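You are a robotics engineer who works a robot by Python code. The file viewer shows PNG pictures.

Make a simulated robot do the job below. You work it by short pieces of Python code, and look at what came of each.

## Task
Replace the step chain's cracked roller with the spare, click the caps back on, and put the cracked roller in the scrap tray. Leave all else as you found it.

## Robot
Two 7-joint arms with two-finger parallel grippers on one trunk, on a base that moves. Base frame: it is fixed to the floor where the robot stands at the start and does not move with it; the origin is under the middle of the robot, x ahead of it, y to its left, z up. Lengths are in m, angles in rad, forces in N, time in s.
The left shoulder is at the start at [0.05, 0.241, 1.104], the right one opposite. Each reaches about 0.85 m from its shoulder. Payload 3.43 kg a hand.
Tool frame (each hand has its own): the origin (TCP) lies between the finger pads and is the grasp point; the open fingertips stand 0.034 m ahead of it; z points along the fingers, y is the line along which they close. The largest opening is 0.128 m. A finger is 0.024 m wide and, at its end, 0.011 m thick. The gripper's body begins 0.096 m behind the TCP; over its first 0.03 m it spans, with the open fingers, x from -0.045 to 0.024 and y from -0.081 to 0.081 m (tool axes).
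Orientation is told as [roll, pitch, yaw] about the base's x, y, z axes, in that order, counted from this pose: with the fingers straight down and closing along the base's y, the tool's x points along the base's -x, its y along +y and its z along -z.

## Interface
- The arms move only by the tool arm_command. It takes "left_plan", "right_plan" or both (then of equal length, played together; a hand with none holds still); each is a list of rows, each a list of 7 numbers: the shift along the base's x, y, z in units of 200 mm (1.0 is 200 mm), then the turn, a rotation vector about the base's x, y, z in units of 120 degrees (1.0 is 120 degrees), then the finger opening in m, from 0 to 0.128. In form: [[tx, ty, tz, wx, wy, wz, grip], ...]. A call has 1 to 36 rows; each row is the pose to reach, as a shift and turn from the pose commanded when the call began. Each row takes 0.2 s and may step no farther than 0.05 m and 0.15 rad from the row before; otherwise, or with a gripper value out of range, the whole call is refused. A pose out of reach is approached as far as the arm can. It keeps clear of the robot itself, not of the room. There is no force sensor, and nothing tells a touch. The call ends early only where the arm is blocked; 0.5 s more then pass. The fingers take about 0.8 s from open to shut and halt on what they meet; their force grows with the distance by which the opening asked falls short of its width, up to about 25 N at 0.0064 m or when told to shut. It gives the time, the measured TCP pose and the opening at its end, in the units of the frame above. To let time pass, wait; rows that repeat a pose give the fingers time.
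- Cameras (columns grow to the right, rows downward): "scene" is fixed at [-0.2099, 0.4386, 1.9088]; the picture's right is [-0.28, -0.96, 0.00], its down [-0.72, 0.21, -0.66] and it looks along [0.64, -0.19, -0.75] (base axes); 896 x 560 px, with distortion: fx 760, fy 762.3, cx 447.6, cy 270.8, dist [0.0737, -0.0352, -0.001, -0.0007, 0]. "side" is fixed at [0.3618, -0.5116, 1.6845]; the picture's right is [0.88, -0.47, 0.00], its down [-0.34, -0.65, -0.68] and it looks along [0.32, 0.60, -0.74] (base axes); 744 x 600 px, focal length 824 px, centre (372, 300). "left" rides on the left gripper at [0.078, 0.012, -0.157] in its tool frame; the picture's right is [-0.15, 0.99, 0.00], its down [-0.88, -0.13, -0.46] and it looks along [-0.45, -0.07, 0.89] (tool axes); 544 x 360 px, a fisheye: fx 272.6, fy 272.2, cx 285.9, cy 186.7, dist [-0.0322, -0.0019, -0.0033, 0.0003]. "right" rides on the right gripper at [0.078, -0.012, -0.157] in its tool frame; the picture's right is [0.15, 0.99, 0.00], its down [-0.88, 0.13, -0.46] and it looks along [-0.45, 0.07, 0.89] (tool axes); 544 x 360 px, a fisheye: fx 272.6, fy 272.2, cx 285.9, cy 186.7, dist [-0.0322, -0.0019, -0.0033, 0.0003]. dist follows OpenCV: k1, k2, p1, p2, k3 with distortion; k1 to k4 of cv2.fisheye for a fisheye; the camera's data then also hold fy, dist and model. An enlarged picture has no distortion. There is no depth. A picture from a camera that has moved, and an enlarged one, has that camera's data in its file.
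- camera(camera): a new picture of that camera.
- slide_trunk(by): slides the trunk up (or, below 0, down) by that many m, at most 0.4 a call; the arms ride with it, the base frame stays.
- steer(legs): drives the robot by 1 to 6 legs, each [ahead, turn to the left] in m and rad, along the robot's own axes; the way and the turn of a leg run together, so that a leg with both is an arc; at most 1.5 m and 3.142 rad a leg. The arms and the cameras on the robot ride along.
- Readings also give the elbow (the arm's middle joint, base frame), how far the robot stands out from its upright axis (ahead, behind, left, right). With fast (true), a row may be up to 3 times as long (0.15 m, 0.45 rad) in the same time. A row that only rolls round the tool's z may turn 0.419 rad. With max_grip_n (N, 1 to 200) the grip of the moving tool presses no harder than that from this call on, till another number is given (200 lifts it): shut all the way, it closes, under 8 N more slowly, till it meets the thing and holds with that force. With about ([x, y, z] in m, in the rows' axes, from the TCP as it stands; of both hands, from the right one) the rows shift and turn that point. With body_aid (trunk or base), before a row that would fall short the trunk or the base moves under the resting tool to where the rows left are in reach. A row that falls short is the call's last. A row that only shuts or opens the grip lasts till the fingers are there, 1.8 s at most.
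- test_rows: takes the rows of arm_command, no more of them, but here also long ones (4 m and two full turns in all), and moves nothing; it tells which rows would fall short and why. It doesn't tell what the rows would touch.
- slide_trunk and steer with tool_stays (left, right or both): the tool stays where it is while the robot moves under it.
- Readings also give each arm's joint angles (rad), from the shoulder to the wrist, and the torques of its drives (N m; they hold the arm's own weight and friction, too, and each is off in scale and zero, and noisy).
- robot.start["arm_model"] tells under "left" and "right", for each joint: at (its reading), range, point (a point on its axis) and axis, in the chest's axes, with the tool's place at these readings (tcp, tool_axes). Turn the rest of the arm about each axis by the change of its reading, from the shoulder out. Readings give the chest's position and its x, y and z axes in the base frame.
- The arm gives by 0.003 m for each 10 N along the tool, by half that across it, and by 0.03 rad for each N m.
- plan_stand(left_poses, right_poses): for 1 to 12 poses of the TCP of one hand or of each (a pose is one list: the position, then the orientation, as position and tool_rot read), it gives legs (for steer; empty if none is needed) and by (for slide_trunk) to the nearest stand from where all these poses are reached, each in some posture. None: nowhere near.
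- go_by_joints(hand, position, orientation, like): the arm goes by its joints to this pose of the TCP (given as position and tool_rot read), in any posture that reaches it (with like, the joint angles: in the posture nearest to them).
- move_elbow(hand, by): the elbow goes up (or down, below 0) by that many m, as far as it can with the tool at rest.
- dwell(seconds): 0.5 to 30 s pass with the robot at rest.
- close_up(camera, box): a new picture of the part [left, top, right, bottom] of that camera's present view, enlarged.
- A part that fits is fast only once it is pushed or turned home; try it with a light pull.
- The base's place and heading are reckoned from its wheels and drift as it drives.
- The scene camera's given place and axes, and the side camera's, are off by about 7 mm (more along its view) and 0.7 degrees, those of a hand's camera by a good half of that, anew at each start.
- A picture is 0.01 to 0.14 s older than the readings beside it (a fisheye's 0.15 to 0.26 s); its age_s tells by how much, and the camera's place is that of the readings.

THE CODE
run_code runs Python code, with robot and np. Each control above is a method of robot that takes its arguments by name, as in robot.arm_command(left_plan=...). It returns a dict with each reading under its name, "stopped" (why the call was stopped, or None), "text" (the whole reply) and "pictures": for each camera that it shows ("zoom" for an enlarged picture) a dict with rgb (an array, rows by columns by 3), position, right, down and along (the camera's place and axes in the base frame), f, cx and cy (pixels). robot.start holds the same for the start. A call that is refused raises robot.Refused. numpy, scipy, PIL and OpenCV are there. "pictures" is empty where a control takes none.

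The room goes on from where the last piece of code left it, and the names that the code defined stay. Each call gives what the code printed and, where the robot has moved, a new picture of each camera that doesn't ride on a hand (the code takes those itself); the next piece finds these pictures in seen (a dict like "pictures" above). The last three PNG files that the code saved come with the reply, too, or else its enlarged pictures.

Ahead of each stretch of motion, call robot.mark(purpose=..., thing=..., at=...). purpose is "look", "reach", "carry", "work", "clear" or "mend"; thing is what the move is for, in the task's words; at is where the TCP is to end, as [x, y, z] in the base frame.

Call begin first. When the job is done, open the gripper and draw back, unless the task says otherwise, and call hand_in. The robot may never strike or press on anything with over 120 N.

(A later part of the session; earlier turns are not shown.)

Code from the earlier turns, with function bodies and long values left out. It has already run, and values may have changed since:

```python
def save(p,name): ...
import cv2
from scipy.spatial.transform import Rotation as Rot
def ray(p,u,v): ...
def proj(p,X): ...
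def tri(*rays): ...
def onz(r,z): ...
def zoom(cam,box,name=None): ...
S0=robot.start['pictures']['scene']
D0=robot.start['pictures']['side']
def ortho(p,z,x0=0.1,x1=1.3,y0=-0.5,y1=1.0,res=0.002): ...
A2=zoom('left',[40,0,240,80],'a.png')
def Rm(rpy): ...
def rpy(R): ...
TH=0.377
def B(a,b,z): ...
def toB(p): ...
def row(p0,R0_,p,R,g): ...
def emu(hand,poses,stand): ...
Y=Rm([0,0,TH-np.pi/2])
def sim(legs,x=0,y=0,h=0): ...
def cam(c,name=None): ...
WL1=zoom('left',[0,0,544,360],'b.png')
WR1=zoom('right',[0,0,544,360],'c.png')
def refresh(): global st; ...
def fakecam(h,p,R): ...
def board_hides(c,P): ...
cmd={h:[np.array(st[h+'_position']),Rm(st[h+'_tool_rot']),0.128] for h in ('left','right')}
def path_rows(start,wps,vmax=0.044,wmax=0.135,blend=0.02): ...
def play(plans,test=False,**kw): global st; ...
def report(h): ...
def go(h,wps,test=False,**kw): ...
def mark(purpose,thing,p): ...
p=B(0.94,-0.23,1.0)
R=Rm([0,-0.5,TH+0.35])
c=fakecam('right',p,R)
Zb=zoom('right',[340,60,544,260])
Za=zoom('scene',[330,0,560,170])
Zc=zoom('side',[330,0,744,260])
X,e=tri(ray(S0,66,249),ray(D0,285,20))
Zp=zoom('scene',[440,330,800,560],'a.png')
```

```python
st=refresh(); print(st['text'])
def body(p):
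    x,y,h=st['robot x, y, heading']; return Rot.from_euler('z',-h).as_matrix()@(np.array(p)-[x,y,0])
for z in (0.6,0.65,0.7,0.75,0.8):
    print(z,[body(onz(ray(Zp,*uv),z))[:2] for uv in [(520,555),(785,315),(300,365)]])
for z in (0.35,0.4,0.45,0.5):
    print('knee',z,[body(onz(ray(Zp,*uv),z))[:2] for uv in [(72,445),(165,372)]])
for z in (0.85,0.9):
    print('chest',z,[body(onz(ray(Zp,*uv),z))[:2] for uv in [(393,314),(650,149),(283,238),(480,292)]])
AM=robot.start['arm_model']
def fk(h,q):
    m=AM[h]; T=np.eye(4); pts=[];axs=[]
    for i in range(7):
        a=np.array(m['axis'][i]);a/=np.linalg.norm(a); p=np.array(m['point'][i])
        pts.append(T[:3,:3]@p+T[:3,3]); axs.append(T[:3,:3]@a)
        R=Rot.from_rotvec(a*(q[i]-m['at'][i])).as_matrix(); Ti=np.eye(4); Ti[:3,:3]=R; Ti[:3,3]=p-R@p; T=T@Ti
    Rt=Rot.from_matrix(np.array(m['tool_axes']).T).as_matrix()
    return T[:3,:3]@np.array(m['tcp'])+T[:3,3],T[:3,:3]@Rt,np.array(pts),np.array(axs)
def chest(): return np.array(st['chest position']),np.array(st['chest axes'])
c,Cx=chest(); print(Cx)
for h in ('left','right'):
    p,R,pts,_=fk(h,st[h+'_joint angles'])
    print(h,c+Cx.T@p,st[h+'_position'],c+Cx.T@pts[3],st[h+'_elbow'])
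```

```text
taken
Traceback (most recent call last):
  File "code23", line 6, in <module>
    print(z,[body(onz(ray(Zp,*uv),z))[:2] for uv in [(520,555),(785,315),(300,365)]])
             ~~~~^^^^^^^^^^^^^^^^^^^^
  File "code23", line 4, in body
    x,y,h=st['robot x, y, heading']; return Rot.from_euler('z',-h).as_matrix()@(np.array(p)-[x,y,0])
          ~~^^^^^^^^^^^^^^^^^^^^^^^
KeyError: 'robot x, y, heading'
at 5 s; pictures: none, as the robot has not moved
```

```python
r=robot.test_rows(right_plan=[[0,0,0,0,0,0,0.05]]); print(r.keys())
st=dict(robot.start); st.update({'robot x, y, heading':[0.3175,-0.0066,0.396],'chest position':[0.3151,-0.0049,1.1033],'chest axes':[[0.9224,0.3862,0],[-0.3862,0.9224,0],[0,0,1]],
 'left_joint angles':[-0.374, 2.075, 0.48, 1.794, 2.039, -1.522, 0.426],'left_position':[0.5348,0.521,1.0025],'left_elbow':[0.2352,0.5115,1.2418],'right_joint angles':[1.691, 0.478, -1.431, 1.328, -1.763, 1.351, -2.609],'right_position':list(B(0.9385,-0.2279,0.9991))})
for z in (0.6,0.65,0.7,0.75,0.8):
    print(z,[body(onz(ray(Zp,*uv),z))[:2] for uv in [(520,555),(785,315),(300,365)]])
for z in (0.35,0.4,0.45,0.5):
    print('knee',z,[body(onz(ray(Zp,*uv),z))[:2] for uv in [(72,445),(165,372)]])
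for z in (0.85,0.9):
    print('chest',z,[body(onz(ray(Zp,*uv),z))[:2] for uv in [(393,314),(650,149),(283,238),(480,292)]])
AM=robot.start['arm_model']
def fk(h,q):
    m=AM[h]; T=np.eye(4); pts=[];axs=[]
    for i in range(7):
        a=np.array(m['axis'][i]);a=a/np.linalg.norm(a); p=np.array(m['point'][i])
        pts.append(T[:3,:3]@p+T[:3,3]); axs.append(T[:3,:3]@a)
        R=Rot.from_rotvec(a*(q[i]-m['at'][i])).as_matrix(); Ti=np.eye(4); Ti[:3,:3]=R; Ti[:3,3]=p-R@p; T=T@Ti
    Rt=Rot.from_matrix(np.array(m['tool_axes']).T).as_matrix()
    return T[:3,:3]@np.array(m['tcp'])+T[:3,3],T[:3,:3]@Rt,np.array(pts),np.array(axs)
def chest(): return np.array(st['chest position']),np.array(st['chest axes'])
c,Cx=chest()
for h in ('left','right'):
    p,R,pts,_=fk(h,st[h+'_joint angles'])
    print(h,c+Cx.T@p,st[h+'_position'],c+Cx.T@pts[3],st[h+'_elbow'])
```

```text
dict_keys(['stopped', 'text', 'every row is in reach', 'pictures'])
0.6 [array([-0.1396,  0.0289]), array([-0.144, -0.269]), array([0.0595, 0.0477])]
0.65 [array([-0.1463,  0.0512]), array([-0.1505, -0.2353]), array([0.0452, 0.0693])]
0.7 [array([-0.153 ,  0.0736]), array([-0.1571, -0.2015]), array([0.0309, 0.091 ])]
0.75 [array([-0.1597,  0.0959]), array([-0.1636, -0.1678]), array([0.0166, 0.1126])]
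0.8 [array([-0.1664,  0.1183]), array([-0.1701, -0.1341]), array([0.0023, 0.1342])]
knee 0.35 [array([0.2018, 0.1454]), array([0.2018, 0.0375])]
knee 0.4 [array([0.1852, 0.1604]), array([0.1852, 0.056 ])]
knee 0.45 [array([0.1686, 0.1755]), array([0.1686, 0.0745])]
knee 0.5 [array([0.1521, 0.1905]), array([0.1521, 0.093 ])]
chest 0.85 [array([-0.0238,  0.0873]), array([-0.0473, -0.1317]), array([0.0572, 0.103 ]), array([-0.0475,  0.0342])]
chest 0.9 [array([-0.0376,  0.1122]), array([-0.06  , -0.0965]), array([0.0396, 0.1271]), array([-0.0601,  0.0616])]
left [0.534  0.521  1.0022] [0.5348, 0.521, 1.0025] [0.2334 0.5118 1.2438] [0.2352, 0.5115, 1.2418]
right [0.9555 0.134  0.9982] [np.float64(0.9564896310467819), np.float64(0.1335973266947779), np.float64(0.9991)] [ 0.7627 -0.2145  1.1402] [0.332, -0.3511, 1.1667]
at 5 s; pictures: scene, side
```

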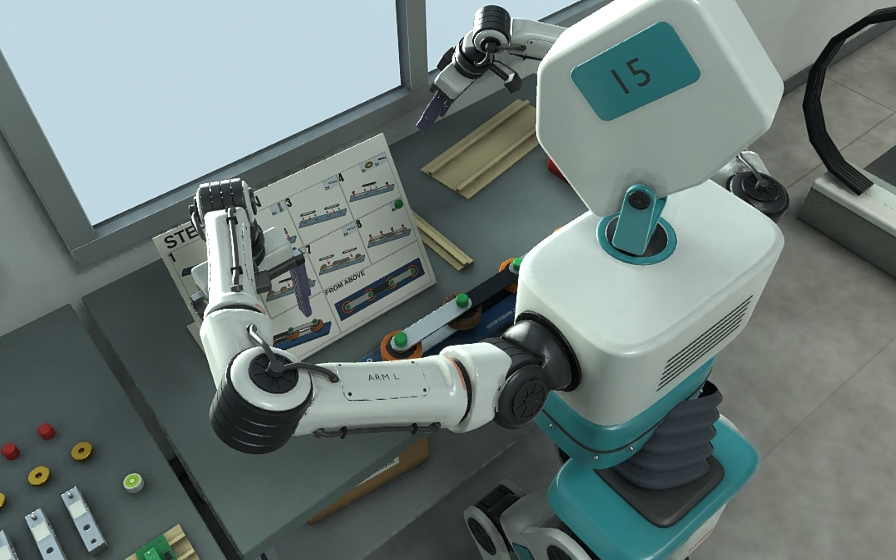

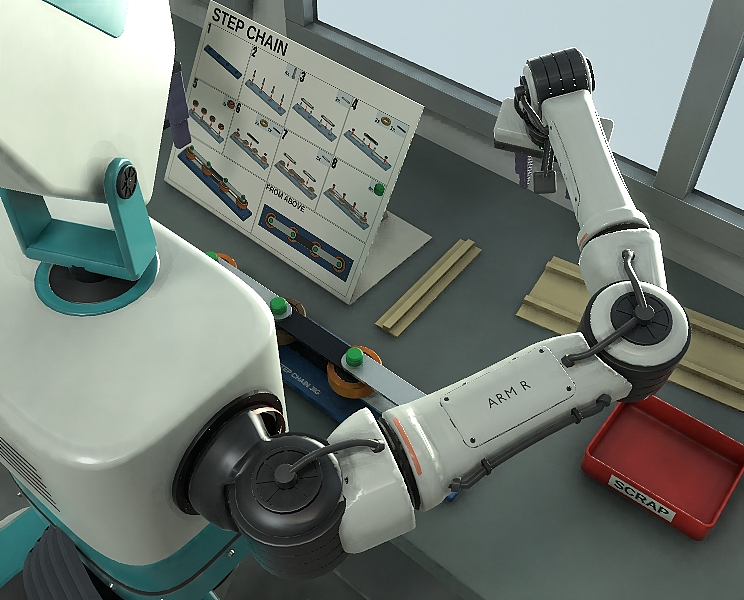

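```python
def ik(h,q,p,R,it=60):
    q=np.array(q,float); rg=np.array(AM[h]['range'])
    for k in range(it):
        pp,RR,pts,axs=fk(h,q)
        e=np.r_[p-pp,Rot.from_matrix(R@RR.T).as_rotvec()]
        if np.linalg.norm(e)<1e-5: break
        J=np.array([np.r_[np.cross(a,pp-o),a] for a,o in zip(axs,pts)]).T
        dq=J.T@np.linalg.solve(J@J.T+1e-5*np.eye(6),e); dq*=min(1,0.1/np.abs(dq).max())
        q=np.clip(q+dq,rg[:,0],rg[:,1])
    return q,np.linalg.norm(e[:3])
def simarm(h,q,poses,cpos,head):
    Rz=Rot.from_euler('z',head).as_matrix(); out=[]
    for p,R in poses:
        q,e=ik(h,q,Rz.T@(p-cpos),Rz.T@R); pts=fk(h,q)[2]@Rz.T+cpos; out.append((q,e,pts))
    return out
def edge_clear(pts):
    # distance of forearm / upper arm axis from the board's top edge
    d=9
    for a,b in ((pts[1],pts[3]),(pts[3],pts[5])):
        for s in np.linspace(0,1,40):
            q=toB(a+s*(b-a)); d=min(d,np.sqrt((q[0]-0.885)**2+(q[2]-1.073)**2+max(0,q[1]-0.345,-0.08-q[1])**2))
    return d
for phi in (0.6,0.7,0.8):
    head=0.396-phi; cpos=np.array([0.3165,-0.006,1.229]); Rz=Rot.from_euler('z',-phi).as_matrix()
    p0=cpos+Rz@(cmd['left'][0]+[0,0,0.126]-cpos); R0_=Rz@cmd['left'][1]
    for tilt in (0,0.08):
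        Rg=Rm([0,-tilt,TH])
        ps=path_rows([p0,R0_,0.1],[(B(1.025,0.17,1.16),Rg,0.1),(B(1.025,0.17,0.853),Rg,0.1)])
        o=simarm('left',st['left_joint angles'],[(a,b) for a,b,_ in ps],cpos,head)
        print(phi,tilt,'q',o[-1][0],'err',max(x[1] for x in o),'elbow',toB(o[-1][2][3]),'sh',toB(o[-1][2][1]),'clear',min(edge_clear(x[2]) for x in o))
print(toB(onz(ray(S0,803,215),0.0)),toB(onz(ray(S0,808,110),0.6)))
```

```text
0.6 0 q [-1.1519  2.2677  0.0588  0.7715  2.8623 -0.9579 -0.1129] err 0.10941327839565922 elbow [0.7557 0.1455 1.2921] sh [0.4662 0.0521 1.229 ] clear 0.1431470664315097
0.6 0.08 q [-1.1519  2.2424  0.0443  0.8959  2.8001 -0.8109 -0.0691] err 0.07063909587050575 elbow [0.7538 0.1529 1.2895] sh [0.4662 0.0521 1.229 ] clear 0.1176104804170822
0.7 0 q [-1.1519  2.1137  0.0317  0.8324  2.7848 -0.9272 -0.102 ] err 0.06172192371538876 elbow [0.77   0.1422 1.2761] sh [0.4828 0.0338 1.229 ] clear 0.11570611491045123
0.7 0.08 q [-1.1519  2.0021  0.1504  0.9666  2.4763 -0.8247  0.0521] err 0.013265817141279904 elbow [0.7594 0.1704 1.2648] sh [0.4828 0.0338 1.229 ] clear 0.08896828241275102
0.8 0 q [ 0.1581  1.2589 -0.0969  0.8906  1.2875 -1.4309  0.1608] err 3.501825036065691e-06 elbow [0.7295 0.1986 1.1364] sh [0.4974 0.014  1.229 ] clear 0.038058821875646645
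0.8 0.08 q [ 0.0469  1.0373  0.4135  1.0311  0.8712 -1.5637  0.1128] err 2.7361564699724664e-06 elbow [0.7062 0.1886 1.0793] sh [0.4974 0.014  1.229 ] clear 0.011745863340425914
[ 0.7327 -1.7029 -0.    ] [ 0.7328 -1.3769  0.6   ]
at 5 s; pictures: none, as the robot has not moved
```

```python
from scipy.optimize import least_squares
def ik_elbow(h,q0,p,R,up=np.array([0,0,1.]),w=0.02):
    rg=np.array(AM[h]['range'])
    def f(q):
        pp,RR,pts,_=fk(h,q)
        return np.r_[(p-pp)*10,Rot.from_matrix(R@RR.T).as_rotvec()*3,w*(0.5-pts[3]@up)]
    s=least_squares(f,np.clip(q0,rg[:,0]+.06,rg[:,1]-.06),bounds=(rg[:,0]+.05,rg[:,1]-.05)); return s.x,np.linalg.norm(s.fun[:3])/10
cpos=np.array([0.3165,-0.006,1.229])
for phi in (0.6,0.7,0.8):
    head=0.396-phi; Rz=Rot.from_euler('z',head).as_matrix()
    for tilt in (0,0.08):
      for z in (1.16,1.0,0.853):
        Rg=Rm([0,-tilt,TH])
        q,e=ik_elbow('left',[1.9,1.0,-1.6,0.8,2.5,-1.0,0],Rz.T@(B(1.025,0.17,z)-cpos),Rz.T@Rg)
        pts=fk('left',q)[2]@Rz.T+cpos
        print(phi,tilt,z,q,round(e,4),'elbow',toB(pts[3]),'clear',round(edge_clear(pts),3))
```

```text
0.6 0 1.16 [ 2.2884  0.9503 -2.5156  0.5938  2.0552 -1.7221  0.0697] 0.0 elbow [0.7293 0.173  1.3416] clear 0.292
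0.6 0 1.0 [ 2.0794  1.1093 -2.5156  0.86    2.0592 -1.3682  0.1753] 0.0 elbow [0.7307 0.2043 1.2872] clear 0.185
0.6 0 0.853 [ 1.6144  0.9994 -2.5156  0.685   2.3647 -1.0698  0.0408] 0.0 elbow [0.7547 0.1671 1.2206] clear 0.076
0.6 0.08 1.16 [ 2.4184  1.0433 -2.5156  0.803   1.9517 -1.642   0.1761] 0.0 elbow [0.712  0.2041 1.3428] clear 0.296
0.6 0.08 1.0 [ 2.1734  1.1951 -2.5156  1.0139  1.9322 -1.2978  0.2651] 0.0 elbow [0.7156 0.2282 1.2863] clear 0.181
0.6 0.08 0.853 [ 1.7048  1.0858 -2.5156  0.8677  2.2145 -0.9454  0.1489] 0.0 elbow [0.7438 0.1914 1.2337] clear 0.072
0.7 0 1.16 [ 2.4956  1.1456 -2.5156  0.7363  1.847  -1.775   0.1299] 0.0 elbow [0.7323 0.1889 1.3299] clear 0.284
0.7 0 1.0 [ 2.2544  1.3279 -2.5156  0.9631  1.8558 -1.4362  0.2224] 0.0 elbow [0.7301 0.2171 1.2707] clear 0.178
0.7 0 0.853 [ 1.697   1.1984 -2.5156  0.8104  2.2448 -1.046   0.0823] 0.0 elbow [0.7587 0.1764 1.2286] clear 0.079
0.7 0.08 1.16 [ 2.6277  1.2365 -2.5156  0.9074  1.7331 -1.7371  0.2179] 0.0 elbow [0.7187 0.2146 1.3192] clear 0.281
0.7 0.08 1.0 [ 2.3695  1.4257 -2.5156  1.1005  1.7089 -1.4075  0.3001] 0.0 elbow [0.7143 0.2388 1.2581] clear 0.171
0.7 0.08 0.853 [ 1.7889  1.2868 -2.5156  0.9655  2.0805 -0.95    0.1897] 0.0 elbow [0.7451 0.2    1.2345] clear 0.073
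0.8 0 1.16 [ 2.7593  1.3322 -2.5156  0.8235  1.5787 -1.891   0.1513] 0.0 elbow [0.7405 0.1932 1.3014] clear 0.262
0.8 0 1.0 [-0.5561  2.1665 -0.5958  1.0324  2.8123 -1.0821 -0.1249] 0.0 elbow [0.7541 0.1296 1.3601] clear 0.207
0.8 0 0.853 [ 1.7929  1.3974 -2.5156  0.8904  2.11   -1.0569  0.1102] 0.0 elbow [0.7584 0.1823 1.2276] clear 0.079
0.8 0.08 1.16 [ 2.9171  1.4319 -2.5138  0.976   1.4378 -1.9     0.2144] 0.0 elbow [0.7321 0.2113 1.2785] clear 0.249
0.8 0.08 1.0 [-0.4581  2.1987 -0.6823  1.1598  2.8123 -0.9401 -0.1171] 0.0 elbow [0.7431 0.1341 1.3763] clear 0.2
0.8 0.08 0.853 [ 1.9096  1.4992 -2.5156  1.0307  1.9162 -0.9957  0.2174] 0.0 elbow [0.7409 0.2068 1.225 ] clear 0.069
at 5 s; pictures: none, as the robot has not moved
```

```python
def ik_m(h,q0,p,R,mg=0.2,w=0.02):
    rg=np.array(AM[h]['range'])
    def f(q):
        pp,RR,pts,_=fk(h,q)
        return np.r_[(p-pp)*10,Rot.from_matrix(R@RR.T).as_rotvec()*3,w*(0.5-pts[3][2])]
    s=least_squares(f,np.clip(q0,rg[:,0]+mg+.01,rg[:,1]-mg-.01),bounds=(rg[:,0]+mg,rg[:,1]-mg)); return s.x,np.linalg.norm(s.fun[:3])/10
for zc in (1.229,1.19):
  cpos=np.array([0.3165,-0.006,zc])
  for phi in (0.9,1.0,1.1,1.2,1.3):
    head=0.396-phi; Rz=Rot.from_euler('z',head).as_matrix()
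    for z in (1.15,0.853):
        Rg=Rm([0,0,TH])
        q,e=ik_m('left',[-0.5,2.0,-0.2,0.9,2.6,-1.0,0],Rz.T@(B(1.025,0.17,z)-cpos),Rz.T@Rg)
        pts=fk('left',q)[2]@Rz.T+cpos
        print(zc,phi,z,q,round(e,4),'elbow',toB(pts[3]),'clear',round(edge_clear(pts),3))
```

```text
1.229 0.9 1.15 [-0.1263  2.2347 -0.7942  0.8982  2.6623 -1.4464 -0.1183] 0.0 elbow [0.7283 0.1255 1.4056] clear 0.322
1.229 0.9 0.853 [-0.8137  1.8313 -0.3691  0.9365  2.6623 -0.884  -0.1116] 0.0 elbow [0.7843 0.1339 1.2655] clear 0.096
1.229 1.0 1.15 [ 0.0673  2.2379 -1.0361  0.9148  2.6623 -1.4398 -0.1596] 0.0 elbow [0.7305 0.1133 1.4076] clear 0.322
1.229 1.0 0.853 [-0.234   1.7606 -0.964   0.9524  2.6623 -0.8753 -0.1531] 0.0 elbow [0.7875 0.1241 1.2676] clear 0.097
1.229 1.1 1.15 [ 0.2431  2.2538 -1.2627  0.9017  2.6623 -1.4449 -0.2078] 0.0 elbow [0.7335 0.0992 1.4061] clear 0.322
1.229 1.1 0.853 [-0.9519  1.536  -0.2018  0.5201  2.6623 -1.1399 -0.287 ] 0.0246 elbow [0.8014 0.0935 1.2045] clear 0.082
1.229 1.2 1.15 [ 0.4023  2.2761 -1.4722  0.8579  2.6623 -1.4625 -0.2618] 0.0 elbow [0.7374 0.0835 1.4008] clear 0.32
1.229 1.2 0.853 [-0.9519  1.3962 -0.1696  0.3308  2.6623 -1.2394 -0.3815] 0.0262 elbow [0.8027 0.0716 1.1798] clear 0.07
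1.229 1.3 1.15 [ 0.5505  2.2987 -1.6664  0.7787  2.6623 -1.4945 -0.3218] 0.0 elbow [0.7428 0.0663 1.3912] clear 0.316
1.229 1.3 0.853 [-0.9519  1.2873 -0.1798  0.2349  2.6623 -1.2485 -0.4098] 0.0305 elbow [0.804  0.0431 1.1607] clear 0.055
1.19 0.9 1.15 [-0.1498  2.2516 -0.7488  0.7852  2.6623 -1.5639 -0.1399] 0.0 elbow [0.7291 0.1191 1.3703] clear 0.305
1.19 0.9 0.853 [-0.5494  1.8945 -0.6058  1.004   2.6623 -0.9212 -0.1003] 0.0 elbow [0.7775 0.1359 1.2564] clear 0.092
1.19 1.0 1.15 [ 0.0397  2.2518 -0.9867  0.8041  2.6623 -1.5566 -0.1805] 0.0 elbow [0.7313 0.1071 1.3725] clear 0.306
1.19 1.0 0.853 [-0.0916  1.8533 -1.0856  1.0191  2.6623 -0.9132 -0.1421] 0.0 elbow [0.7805 0.1258 1.2584] clear 0.093
1.19 1.1 1.15 [ 0.2108  2.2626 -1.2105  0.7892  2.6623 -1.5623 -0.2292] 0.0 elbow [0.7348 0.0929 1.3708] clear 0.305
1.19 1.1 0.853 [ 0.3916  1.8701 -1.5875  1.0072  2.6623 -0.9195 -0.1899] 0.0 elbow [0.7819 0.114  1.2568] clear 0.093
1.19 1.2 1.15 [ 0.3665  2.2768 -1.4196  0.7388  2.6623 -1.5821 -0.2853] 0.0 elbow [0.7399 0.0769 1.3649] clear 0.302
1.19 1.2 0.853 [-0.9519  1.4285 -0.161   0.2349  2.6623 -1.3619 -0.3979] 0.0331 elbow [0.8074 0.0646 1.1466] clear 0.052
1.19 1.3 1.15 [ 0.5143  2.2866 -1.6175  0.6444  2.6623 -1.6197 -0.3497] 0.0 elbow [0.7474 0.059  1.3536] clear 0.295
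1.19 1.3 0.853 [-0.9519  1.3463 -0.2291  0.2349  2.6623 -1.2927 -0.3578] 0.0526 elbow [0.8123 0.0314 1.1316] clear 0.034
at 5 s; pictures: none, as the robot has not moved
```

```python
print('edge by right cam',[toB(onz(ray(WR1,*uv),0.816))[:2] for uv in [(48,85),(200,117),(325,143),(500,180)]])
print('edge by left cam',[toB(onz(ray(WL1,*uv),0.816))[:2] for uv in [(10,193),(200,154),(349,125)]])
Zh=zoom('scene',[480,440,680,560],'a.png')
S1=cam('scene')
pts={'hipA':(0.0,0.18,0.68),'hipB':(-0.08,0.18,0.68),'hipC':(-0.08,0.18,0.76)}
for k,v in pts.items():
    x,y,h=st['robot x, y, heading']; P=Rot.from_euler('z',h).as_matrix()@np.array(v)+[x,y,0]; print(k,proj(Zh,P))
for z in (0.6,0.65,0.7,0.75): print(z,[body(onz(ray(Zp,*uv),z))[:2] for uv in [(300,550),(290,485),(210,495)]])
# earlier left-camera view of the left hip (robot at origin)
A2=dict(A2); 
for y in (0.15,0.17,0.19,0.21):
    out=[]
    for uv in [(320,60),(345,100),(385,180),(440,330),(505,310)]:
        o,d=ray(A2,*uv); out.append((o+d*(y-o[1])/d[1])[[0,2]])
    print(y,out)
zoom('left',[0,0,200,120],'b.png')
```

```text
edge by right cam [array([ 0.522 , -0.6451]), array([ 0.5175, -0.3754]), array([ 0.5128, -0.1197]), array([0.5059, 0.3044])]
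edge by left cam [array([ 0.507 , -0.2955]), array([0.4961, 0.164 ]), array([0.4912, 0.4619])]
hipA [233.0326 420.5563]
hipB [387.2244 590.423 ]
hipC [414.6945 502.3057]
0.6 [array([-0.0404,  0.1458]), array([-0.0023,  0.1184]), array([0.0283, 0.1679])]
0.65 [array([-0.0509,  0.1637]), array([-0.0143,  0.1374]), array([0.0152, 0.185 ])]
0.7 [array([-0.0614,  0.1816]), array([-0.0262,  0.1563]), array([0.0021, 0.202 ])]
0.75 [array([-0.0719,  0.1995]), array([-0.0381,  0.1752]), array([-0.011 ,  0.2191])]
0.15 [array([-0.1327,  0.5755]), array([-0.1266,  0.5424]), array([-0.087 ,  0.4929]), array([0.0768, 0.4533]), array([-0.1949, -0.2613])]
0.17 [array([-0.0978,  0.62  ]), array([-0.0921,  0.5894]), array([-0.0555,  0.5437]), array([0.0958, 0.5071]), array([-0.1552, -0.1533])]
0.19 [array([-0.0628,  0.6645]), array([-0.0576,  0.6364]), array([-0.024 ,  0.5944]), array([0.1148, 0.5608]), array([-0.1155, -0.0452])]
0.21 [array([-0.0279,  0.7089]), array([-0.0232,  0.6834]), array([0.0074, 0.6452]), array([0.1339, 0.6146]), array([-0.0758,  0.0629])]
at 5 s; pictures: a.png, b.png
```

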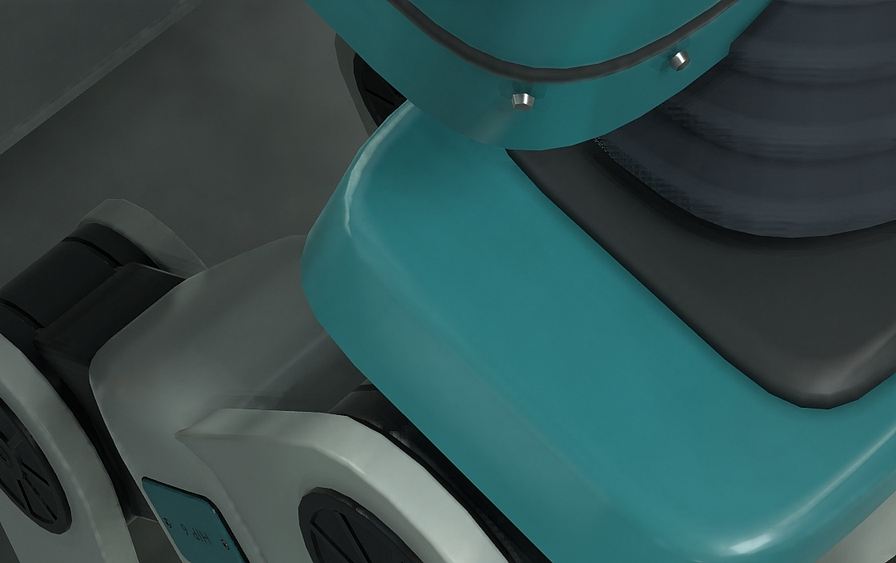

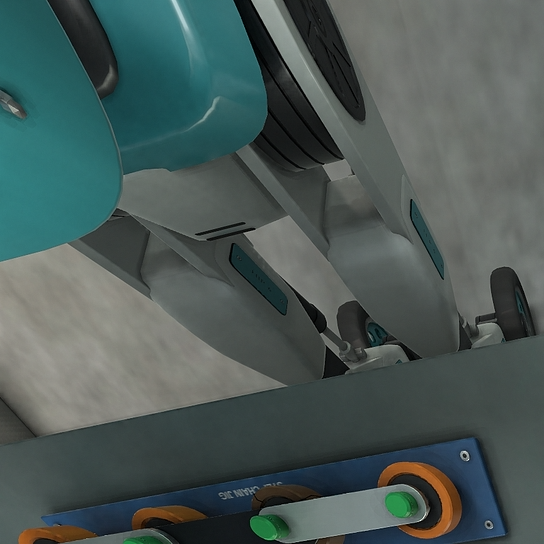

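```python
def sync(r,keepcmd=False):
    global st
    st=r
    if not keepcmd:
        for h in ('left','right'): cmd[h]=[np.array(r[h+'_position']),Rm(r[h+'_tool_rot']),cmd[h][2]]
mark('reach','spare roller',B(1.025,0.17,1.15))
sync(robot.slide_trunk(by=0.08)); print(st['text'])
PHI=0.97
ax=np.array(list(st['robot x, y, heading'][:2])+[0]); Rz=Rot.from_euler('z',PHI).as_matrix()
pL=ax+Rz@(B(1.02,0.17,1.15)-ax); RL=Rz@Rm([0,0,TH])
planA={'left':path_rows(cmd['left'],[(pL,RL,0.11)]),'right':path_rows(cmd['right'],[(B(0.615,-0.313,0.99),Y,0.05)])}
print(toB(pL),len(planA['left']),len(planA['right']),play(planA,test=True))
for q in planA['right'][::2]: print([toB(q[0]+q[1]@np.array(v)) for v in ([0,0.04,0.034],[0,0.1,-0.11],[0.1,0,-0.15])])
```

```text
time_s: 6.9
left_position: [0.5351, 0.5215, 1.0836]
left_tool_rot: [0.001, -0.001, 0.397]
left_finger_gap: 0.1281
left_joint angles: [-0.374, 2.073, 0.48, 1.794, 2.037, -1.524, 0.426]
left_joint torques: [8.04, 7.96, 5.69, -4.02, 0.22, -0.2, 0.03]
left_elbow: [0.2345, 0.5119, 1.3251]
right_position: [0.9562, 0.1341, 1.0785]
right_tool_rot: [0.003, -0.502, 0.726]
right_finger_gap: 0.0504
right_joint angles: [1.707, 0.482, -1.454, 1.33, -1.747, 1.34, -2.604]
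right_joint torques: [16.82, -0.26, 6.93, -0.66, -0.22, -0.39, 0.08]
right_elbow: [0.763, -0.2145, 1.2248]
trunk travel left (down, up): [-0.355, 0.046]
robot x, y, heading: [0.3178, -0.0065, 0.396]
stands out: [0.681, 0.28, 0.58, 0.433]
chest position: [0.316, -0.005, 1.1845]
chest axes: [[0.9223, 0.3864, -0.0002], [-0.3864, 0.9223, -0.0001], [0.0002, 0.0001, 1.0]]
[0.4623 0.6422 1.15  ] 11 16 every row is in reach
[array([ 0.9315, -0.1868,  1.0463]), array([ 0.8501, -0.1507,  1.1744]), array([ 0.7758, -0.2768,  1.1608])]
[array([ 0.8973, -0.199 ,  1.0359]), array([ 0.835 , -0.1508,  1.1705]), array([ 0.731 , -0.2538,  1.1575])]
[array([ 0.8627, -0.2135,  1.0248]), array([ 0.8223, -0.1585,  1.1651]), array([ 0.6954, -0.232 ,  1.1556])]
[array([ 0.8272, -0.23  ,  1.013 ]), array([ 0.8099, -0.1741,  1.1577]), array([ 0.6684, -0.2137,  1.1544])]
[array([ 0.7901, -0.2482,  1.0006]), array([ 0.7956, -0.1974,  1.148 ]), array([ 0.6488, -0.2007,  1.153 ])]
[array([ 0.751 , -0.2677,  0.9874]), array([ 0.7776, -0.2275,  1.1358]), array([ 0.6351, -0.1949,  1.1509])]
[array([ 0.7098, -0.2878,  0.9737]), array([ 0.7541, -0.2632,  1.1213]), array([ 0.6253, -0.1974,  1.1473])]
[array([ 0.6663, -0.308 ,  0.9596]), array([ 0.7238, -0.3027,  1.1045]), array([ 0.6171, -0.2088,  1.1418])]
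at 7 s; pictures: scene, side
```

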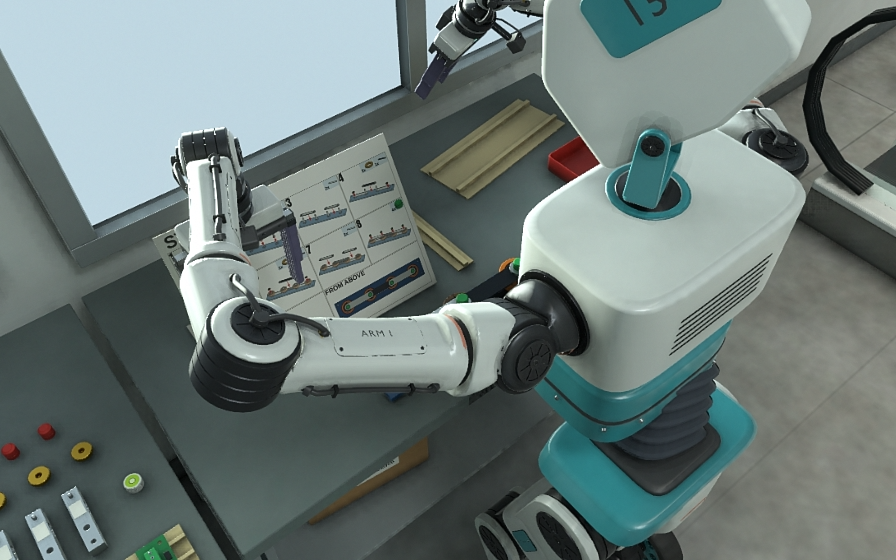

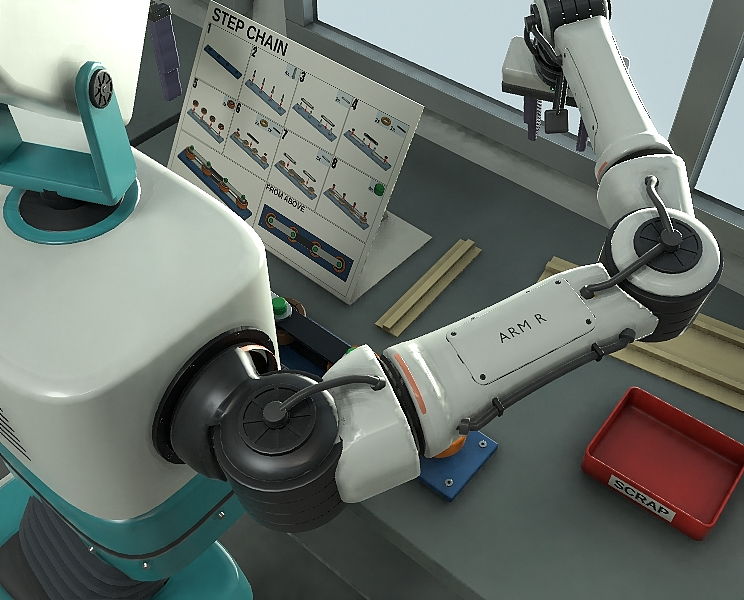

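```python
mark('reach','spare roller',pL)
play(planA); print(st['left_elbow'],st['chest position'],st['stands out'])
R3=cam('right','a.png')
```

```text
left at(B) [0.4616 0.643  1.1487] err mm [-0.7  0.8 -1.3] rot err [ 0.002  0.002 -0.003] gap 0.1099 q [0.445, 1.995, -0.445, 0.845, 1.836, -1.847, 0.073]
right at(B) [ 0.6152 -0.3132  0.992 ] err mm [ 0.2 -0.2  2. ] rot err [ 0.002 -0.002 -0.001] gap 0.0504 q [1.625, 0.979, -1.449, 2.34, -1.435, 1.669, -0.183]
[0.1274, 0.4847, 1.2973] [0.3155, -0.0041, 1.1836] [0.384, 0.28, 0.817, 0.548]
at 11 s; pictures: scene, side, a.png
```

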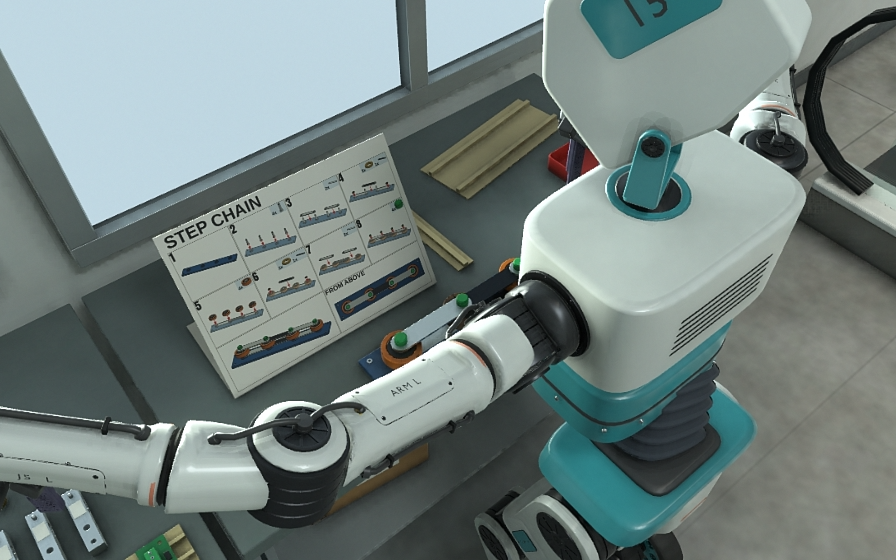

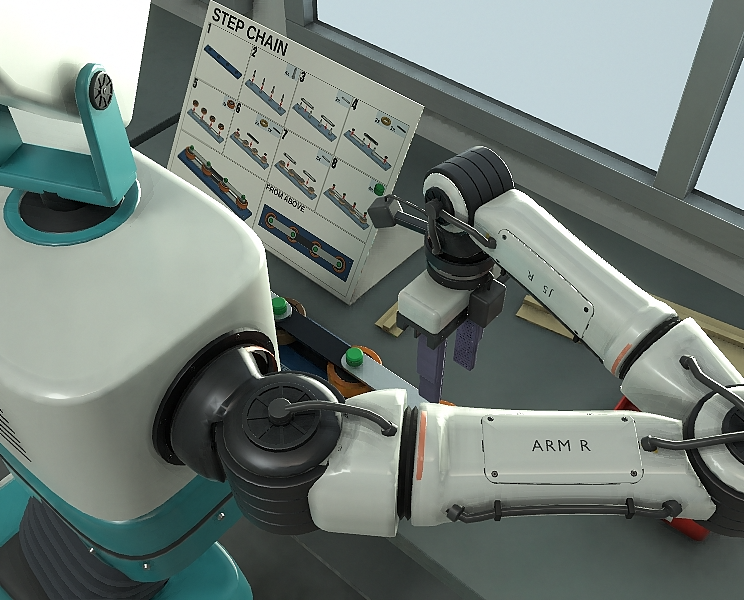

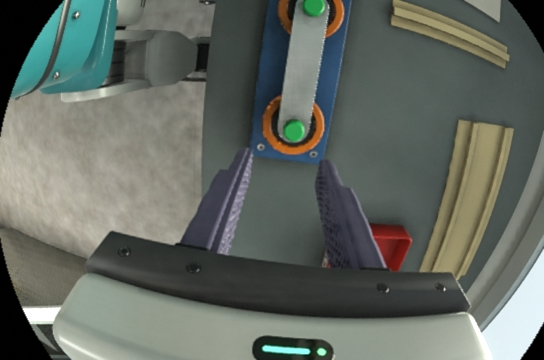

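```python
mark('reach','spare roller',B(1.02,0.17,1.15))
sync(robot.steer(legs=[[0,-PHI]])); print(st['text']); print(toB(st['left_position']),toB(st['left_elbow']))
L3=cam('left','a.png')
```

```text
time_s: 14.2
left_position: [0.8974, 0.5204, 1.1494]
left_tool_rot: [0.002, -0.003, 0.349]
left_finger_gap: 0.1099
left_joint angles: [0.442, 1.993, -0.44, 0.841, 1.834, -1.848, 0.072]
left_joint torques: [1.59, 14.2, 3.93, -2.43, 0.15, -0.09, 0.0]
left_elbow: [0.6267, 0.4239, 1.2977]
right_position: [0.4665, -0.349, 0.9924]
right_tool_rot: [0.002, 0.002, -2.187]
right_finger_gap: 0.0504
right_joint angles: [1.625, 0.979, -1.449, 2.339, -1.433, 1.67, -0.185]
right_joint torques: [9.22, -0.99, 5.67, -1.18, -0.04, 0.02, 0.08]
right_elbow: [0.2381, -0.5412, 1.1947]
trunk travel left (down, up): [-0.354, 0.047]
robot x, y, heading: [0.3129, -0.0061, -0.6]
stands out: [0.384, 0.28, 0.818, 0.548]
chest position: [0.3156, -0.0039, 1.1836]
chest axes: [[0.8261, -0.5635, 0.0001], [0.5635, 0.8261, -0.0001], [0.0, 0.0001, 1.0]]
[1.026  0.1535 1.1494] [0.7387 0.1634 1.2977]
at 14 s; pictures: scene, side, a.png
```

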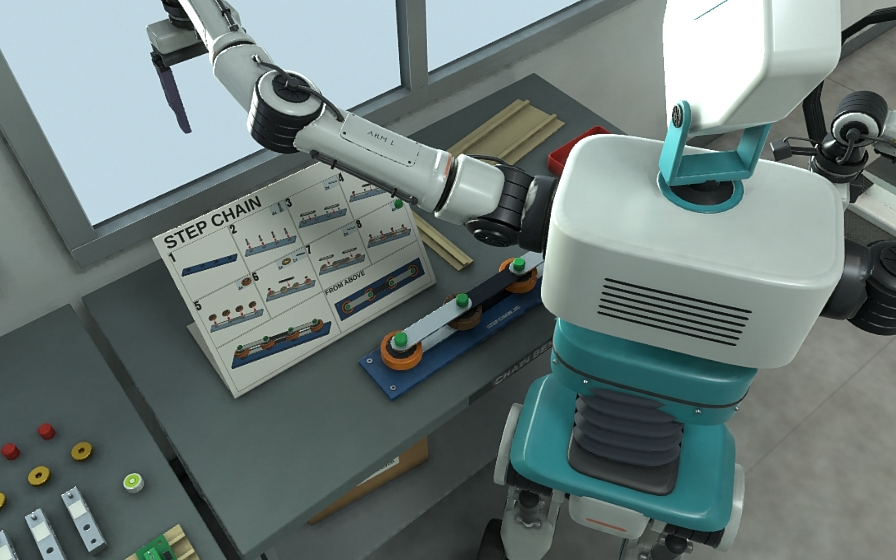

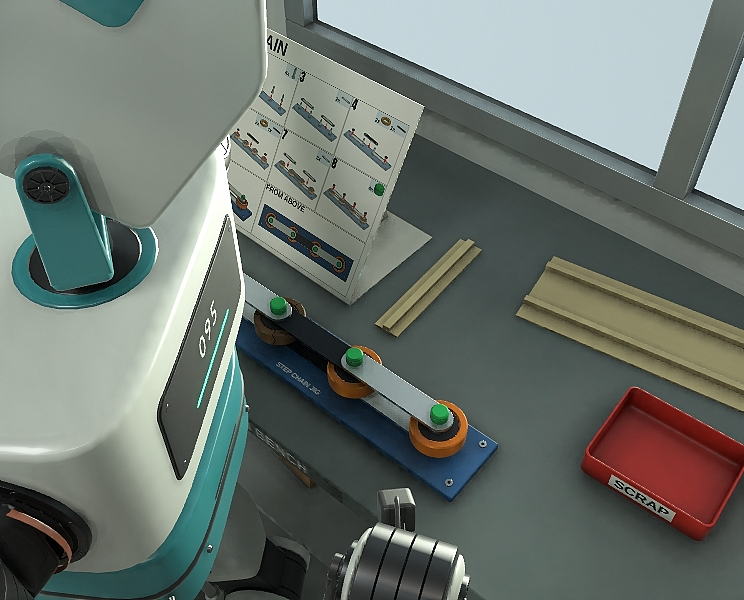

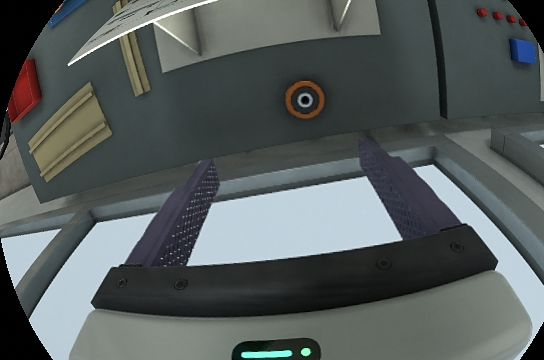

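```python
Z3=zoom('left',[275,70,335,130],'a.png'); Z3b=zoom('left',[130,0,400,200],'b.png')
def orange(rgb):
    hsv=cv2.cvtColor(np.asarray(rgb).astype('uint8'),cv2.COLOR_RGB2HSV)
    return ((hsv[...,0]>5)&(hsv[...,0]<22)&(hsv[...,1]>140)&(hsv[...,2]>50)).astype('uint8')
def circ(P):
    A_=np.c_[2*P[:,:2],np.ones(len(P))]; s=np.linalg.lstsq(A_,(P[:,:2]**2).sum(1),rcond=None)[0]; return s[:2],np.sqrt(s[2]+s[0]**2+s[1]**2)
m=orange(Z3['rgb']); cs,hier=cv2.findContours(m,cv2.RETR_CCOMP,cv2.CHAIN_APPROX_NONE); cs=sorted(cs,key=len)[::-1]
for cc in cs[:2]:
    P=np.array([toB(onz(ray(Z3,*u),0.838)) for u in cc[::5,0]]); print(circ(P))
WL3=zoom('left',[0,0,544,360],'c.png')
```

```text
(array([1.0246, 0.1888]), np.float64(0.03398050900064585))
(array([1.0251, 0.1889]), np.float64(0.02429837481449868))
at 14 s; pictures: a.png, b.png, c.png
```

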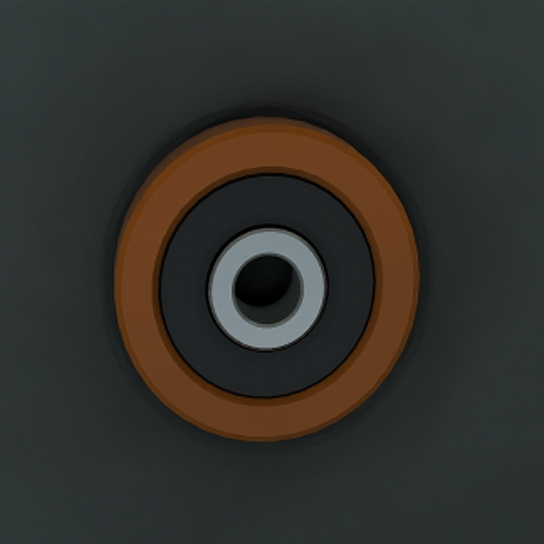

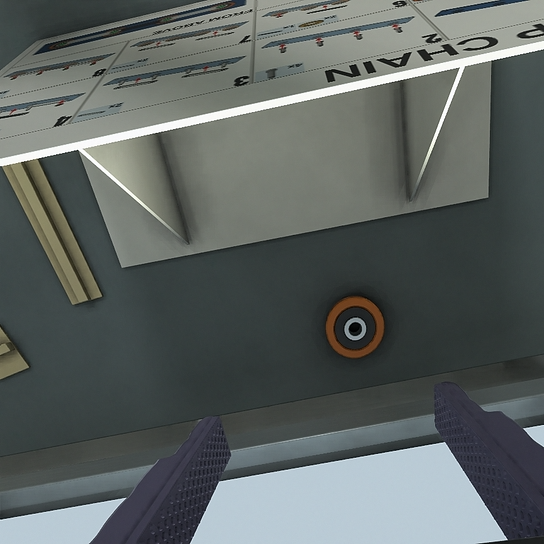

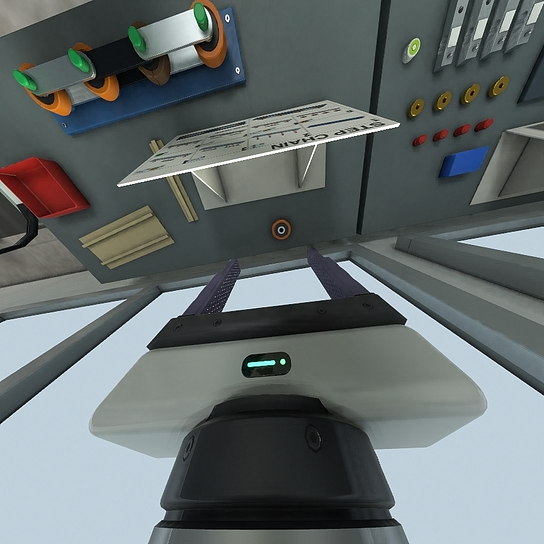

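```python
print('edge',[toB(onz(ray(Z3b,*uv),1.071)) for uv in [(0,165),(270,105),(540,49)]])
print('corners',[toB(onz(ray(WL3,*uv),1.071)) for uv in [(117,186),(400,125)]])
print('foot',[toB(onz(ray(Z3b,*uv),0.818)) for uv in [(121,267),(489,197)]])
print('bench back',[toB(onz(ray(Z3b,*uv),0.816)) for uv in [(0,458),(200,420),(540,357)]])
print('frame top front',[toB(onz(ray(Z3b,*uv),0.912)) for uv in [(20,492),(330,440)]], [toB(onz(ray(Z3b,*uv),0.912)) for uv in [(20,515),(330,460)]])
def armpts(h):
    c,Cx=chest(); return fk(h,st[h+'_joint angles'])[2]@Cx+c
print('clear now',edge_clear(armpts('left')))
RG=Rm([0,0,TH])
print(go('left',[(B(1.025,0.189,1.08),RG,0.1),(B(1.025,0.189,0.853),RG,0.1)],test=True))
c,Cx=chest()
for z in (1.15,1.05,0.95,0.853):
    q,e=ik_m('left',[-0.1,2.0,-0.9,0.9,2.6,-1.0,0],Cx@(B(1.025,0.189,z)-c),Cx@RG)
    pts=fk('left',q)[2]@Cx+c; print(z,q,round(e,4),'elbow',toB(pts[3]),'clear',round(edge_clear(pts),3))
ps=path_rows(cmd['left'],[(B(1.025,0.189,1.08),RG,0.1),(B(1.025,0.189,0.853),RG,0.1)])
for x in simarm('left',st['left_joint angles'],[(a,b) for a,b,_ in ps],c,-0.5986): print(x[0],toB(x[2][3]),round(edge_clear(x[2]),3))
```

```text
edge [array([0.8797, 0.0168, 1.071 ]), array([0.8807, 0.1532, 1.071 ]), array([0.8829, 0.2762, 1.071 ])]
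corners [array([ 0.878 , -0.0628,  1.071 ]), array([0.8831, 0.3509, 1.071 ])]
foot [array([ 0.9158, -0.0614,  0.818 ]), array([0.9209, 0.3484, 0.818 ])]
bench back [array([ 1.1154, -0.3315,  0.816 ]), array([ 1.1099, -0.0336,  0.816 ]), array([1.1036, 0.4148, 0.816 ])]
frame top front [array([ 1.1289, -0.2357,  0.912 ]), array([1.1268, 0.1411, 0.912 ])] [array([ 1.1597, -0.2533,  0.912 ]), array([1.1517, 0.1368, 0.912 ])]
clear now 0.25922470223339733
every row is in reach
1.15 [ 0.0294  2.2232 -0.9891  0.7174  2.6623 -1.6024 -0.2263] 0.0 elbow [0.7354 0.1129 1.3588] clear 0.299
1.05 [ 0.09    2.1728 -1.109   0.9678  2.6623 -1.3156 -0.179 ] 0.0 elbow [0.7365 0.1275 1.3446] clear 0.237
0.95 [ 0.0675  2.0389 -1.1691  1.041   2.6623 -1.0963 -0.1674] 0.0 elbow [0.7554 0.1342 1.3073] clear 0.16
0.853 [-0.0324  1.8457 -1.1379  0.9789  2.6623 -0.9465 -0.1772] 0.0 elbow [0.7768 0.1353 1.25  ] clear 0.09
[ 0.5444  1.9742 -0.5442  0.8737  1.8134 -1.8142  0.0772] [0.7348 0.1721 1.2884] 0.247
[ 0.7087  1.9605 -0.762   0.9107  1.8127 -1.7369  0.0678] [0.7293 0.1852 1.2728] 0.225
[ 0.8215  1.9569 -0.9642  0.9691  1.8435 -1.6327  0.0795] [0.7253 0.1936 1.2611] 0.2
[ 0.8884  1.9475 -1.1372  1.018   1.8821 -1.5172  0.0913] [0.7246 0.1974 1.2515] 0.173
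[ 0.9282  1.9251 -1.2896  1.0395  1.9235 -1.4013  0.091 ] [0.7276 0.1974 1.2418] 0.144
[ 0.953   1.8868 -1.4319  1.0351  1.9728 -1.2872  0.0791] [0.7342 0.1937 1.2308] 0.114
[ 0.9687  1.8311 -1.5725  1.0044  2.0403 -1.1759  0.0531] [0.7441 0.1861 1.2179] 0.085
[ 0.9729  1.7959 -1.6445  0.9787  2.0861 -1.1215  0.0328] [0.7501 0.1807 1.2105] 0.071
at 14 s; pictures: scene, side
```

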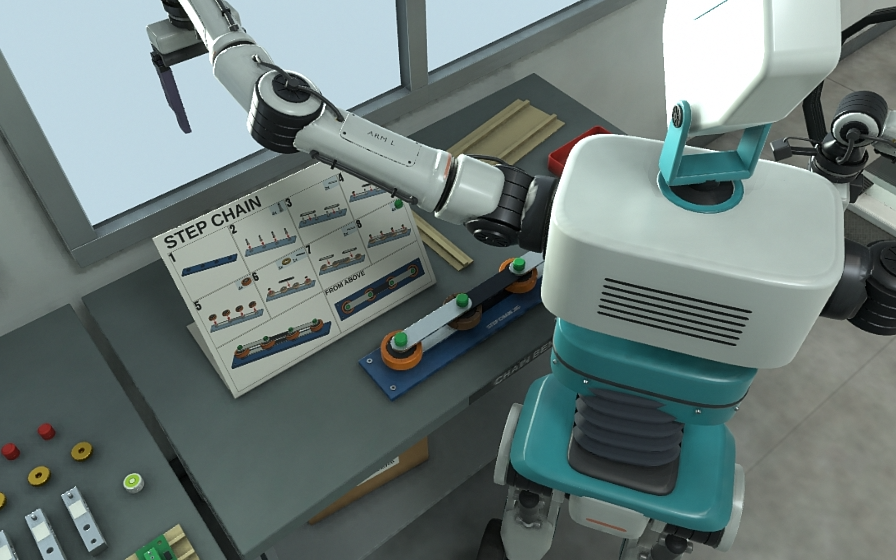

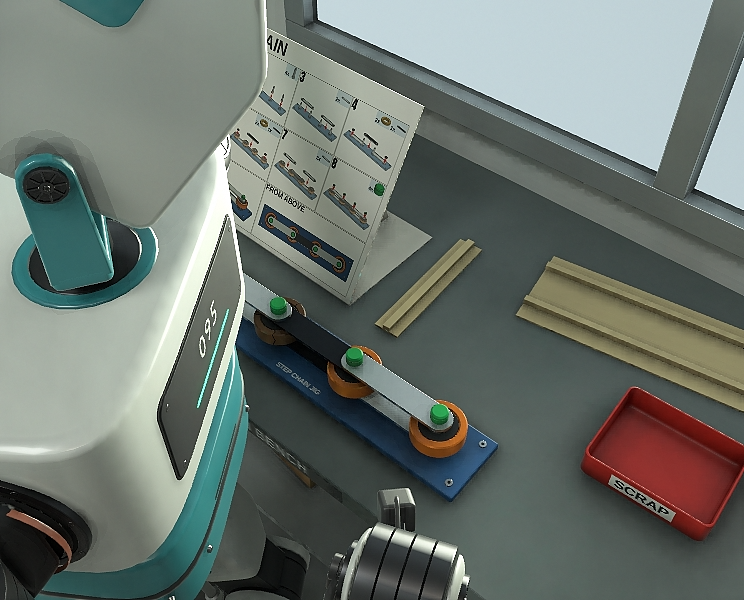

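```python
mark('reach','spare roller',B(1.025,0.189,0.95))
go('left',[(B(1.025,0.189,1.08),RG,0.105),(B(1.025,0.189,0.95),RG,0.10)])
print('elbow',toB(st['left_elbow']),'clear',edge_clear(armpts('left')),st['chest position'])
L4=cam('left','a.png'); uv=proj(L4,B(1.025,0.189,0.838)); print(uv)
Z4=zoom('left',[uv[0]-50,uv[1]-50,uv[0]+50,uv[1]+50],'b.png')
zoom('scene',[130,100,400,290],'c.png')
```

```text
left at(B) [1.0259 0.1884 0.95  ] err mm [ 0.9 -0.6  0. ] rot err [ 0.     0.001 -0.002] gap 0.1051 q [0.911, 1.92, -1.312, 1.038, 1.948, -1.372, 0.084]
elbow [0.7309 0.1939 1.239 ] clear 0.13641706531162834 [0.3156, -0.0048, 1.1812]
[287.5981 133.6013]
at 16 s; pictures: scene, side, a.png, b.png, c.png
```

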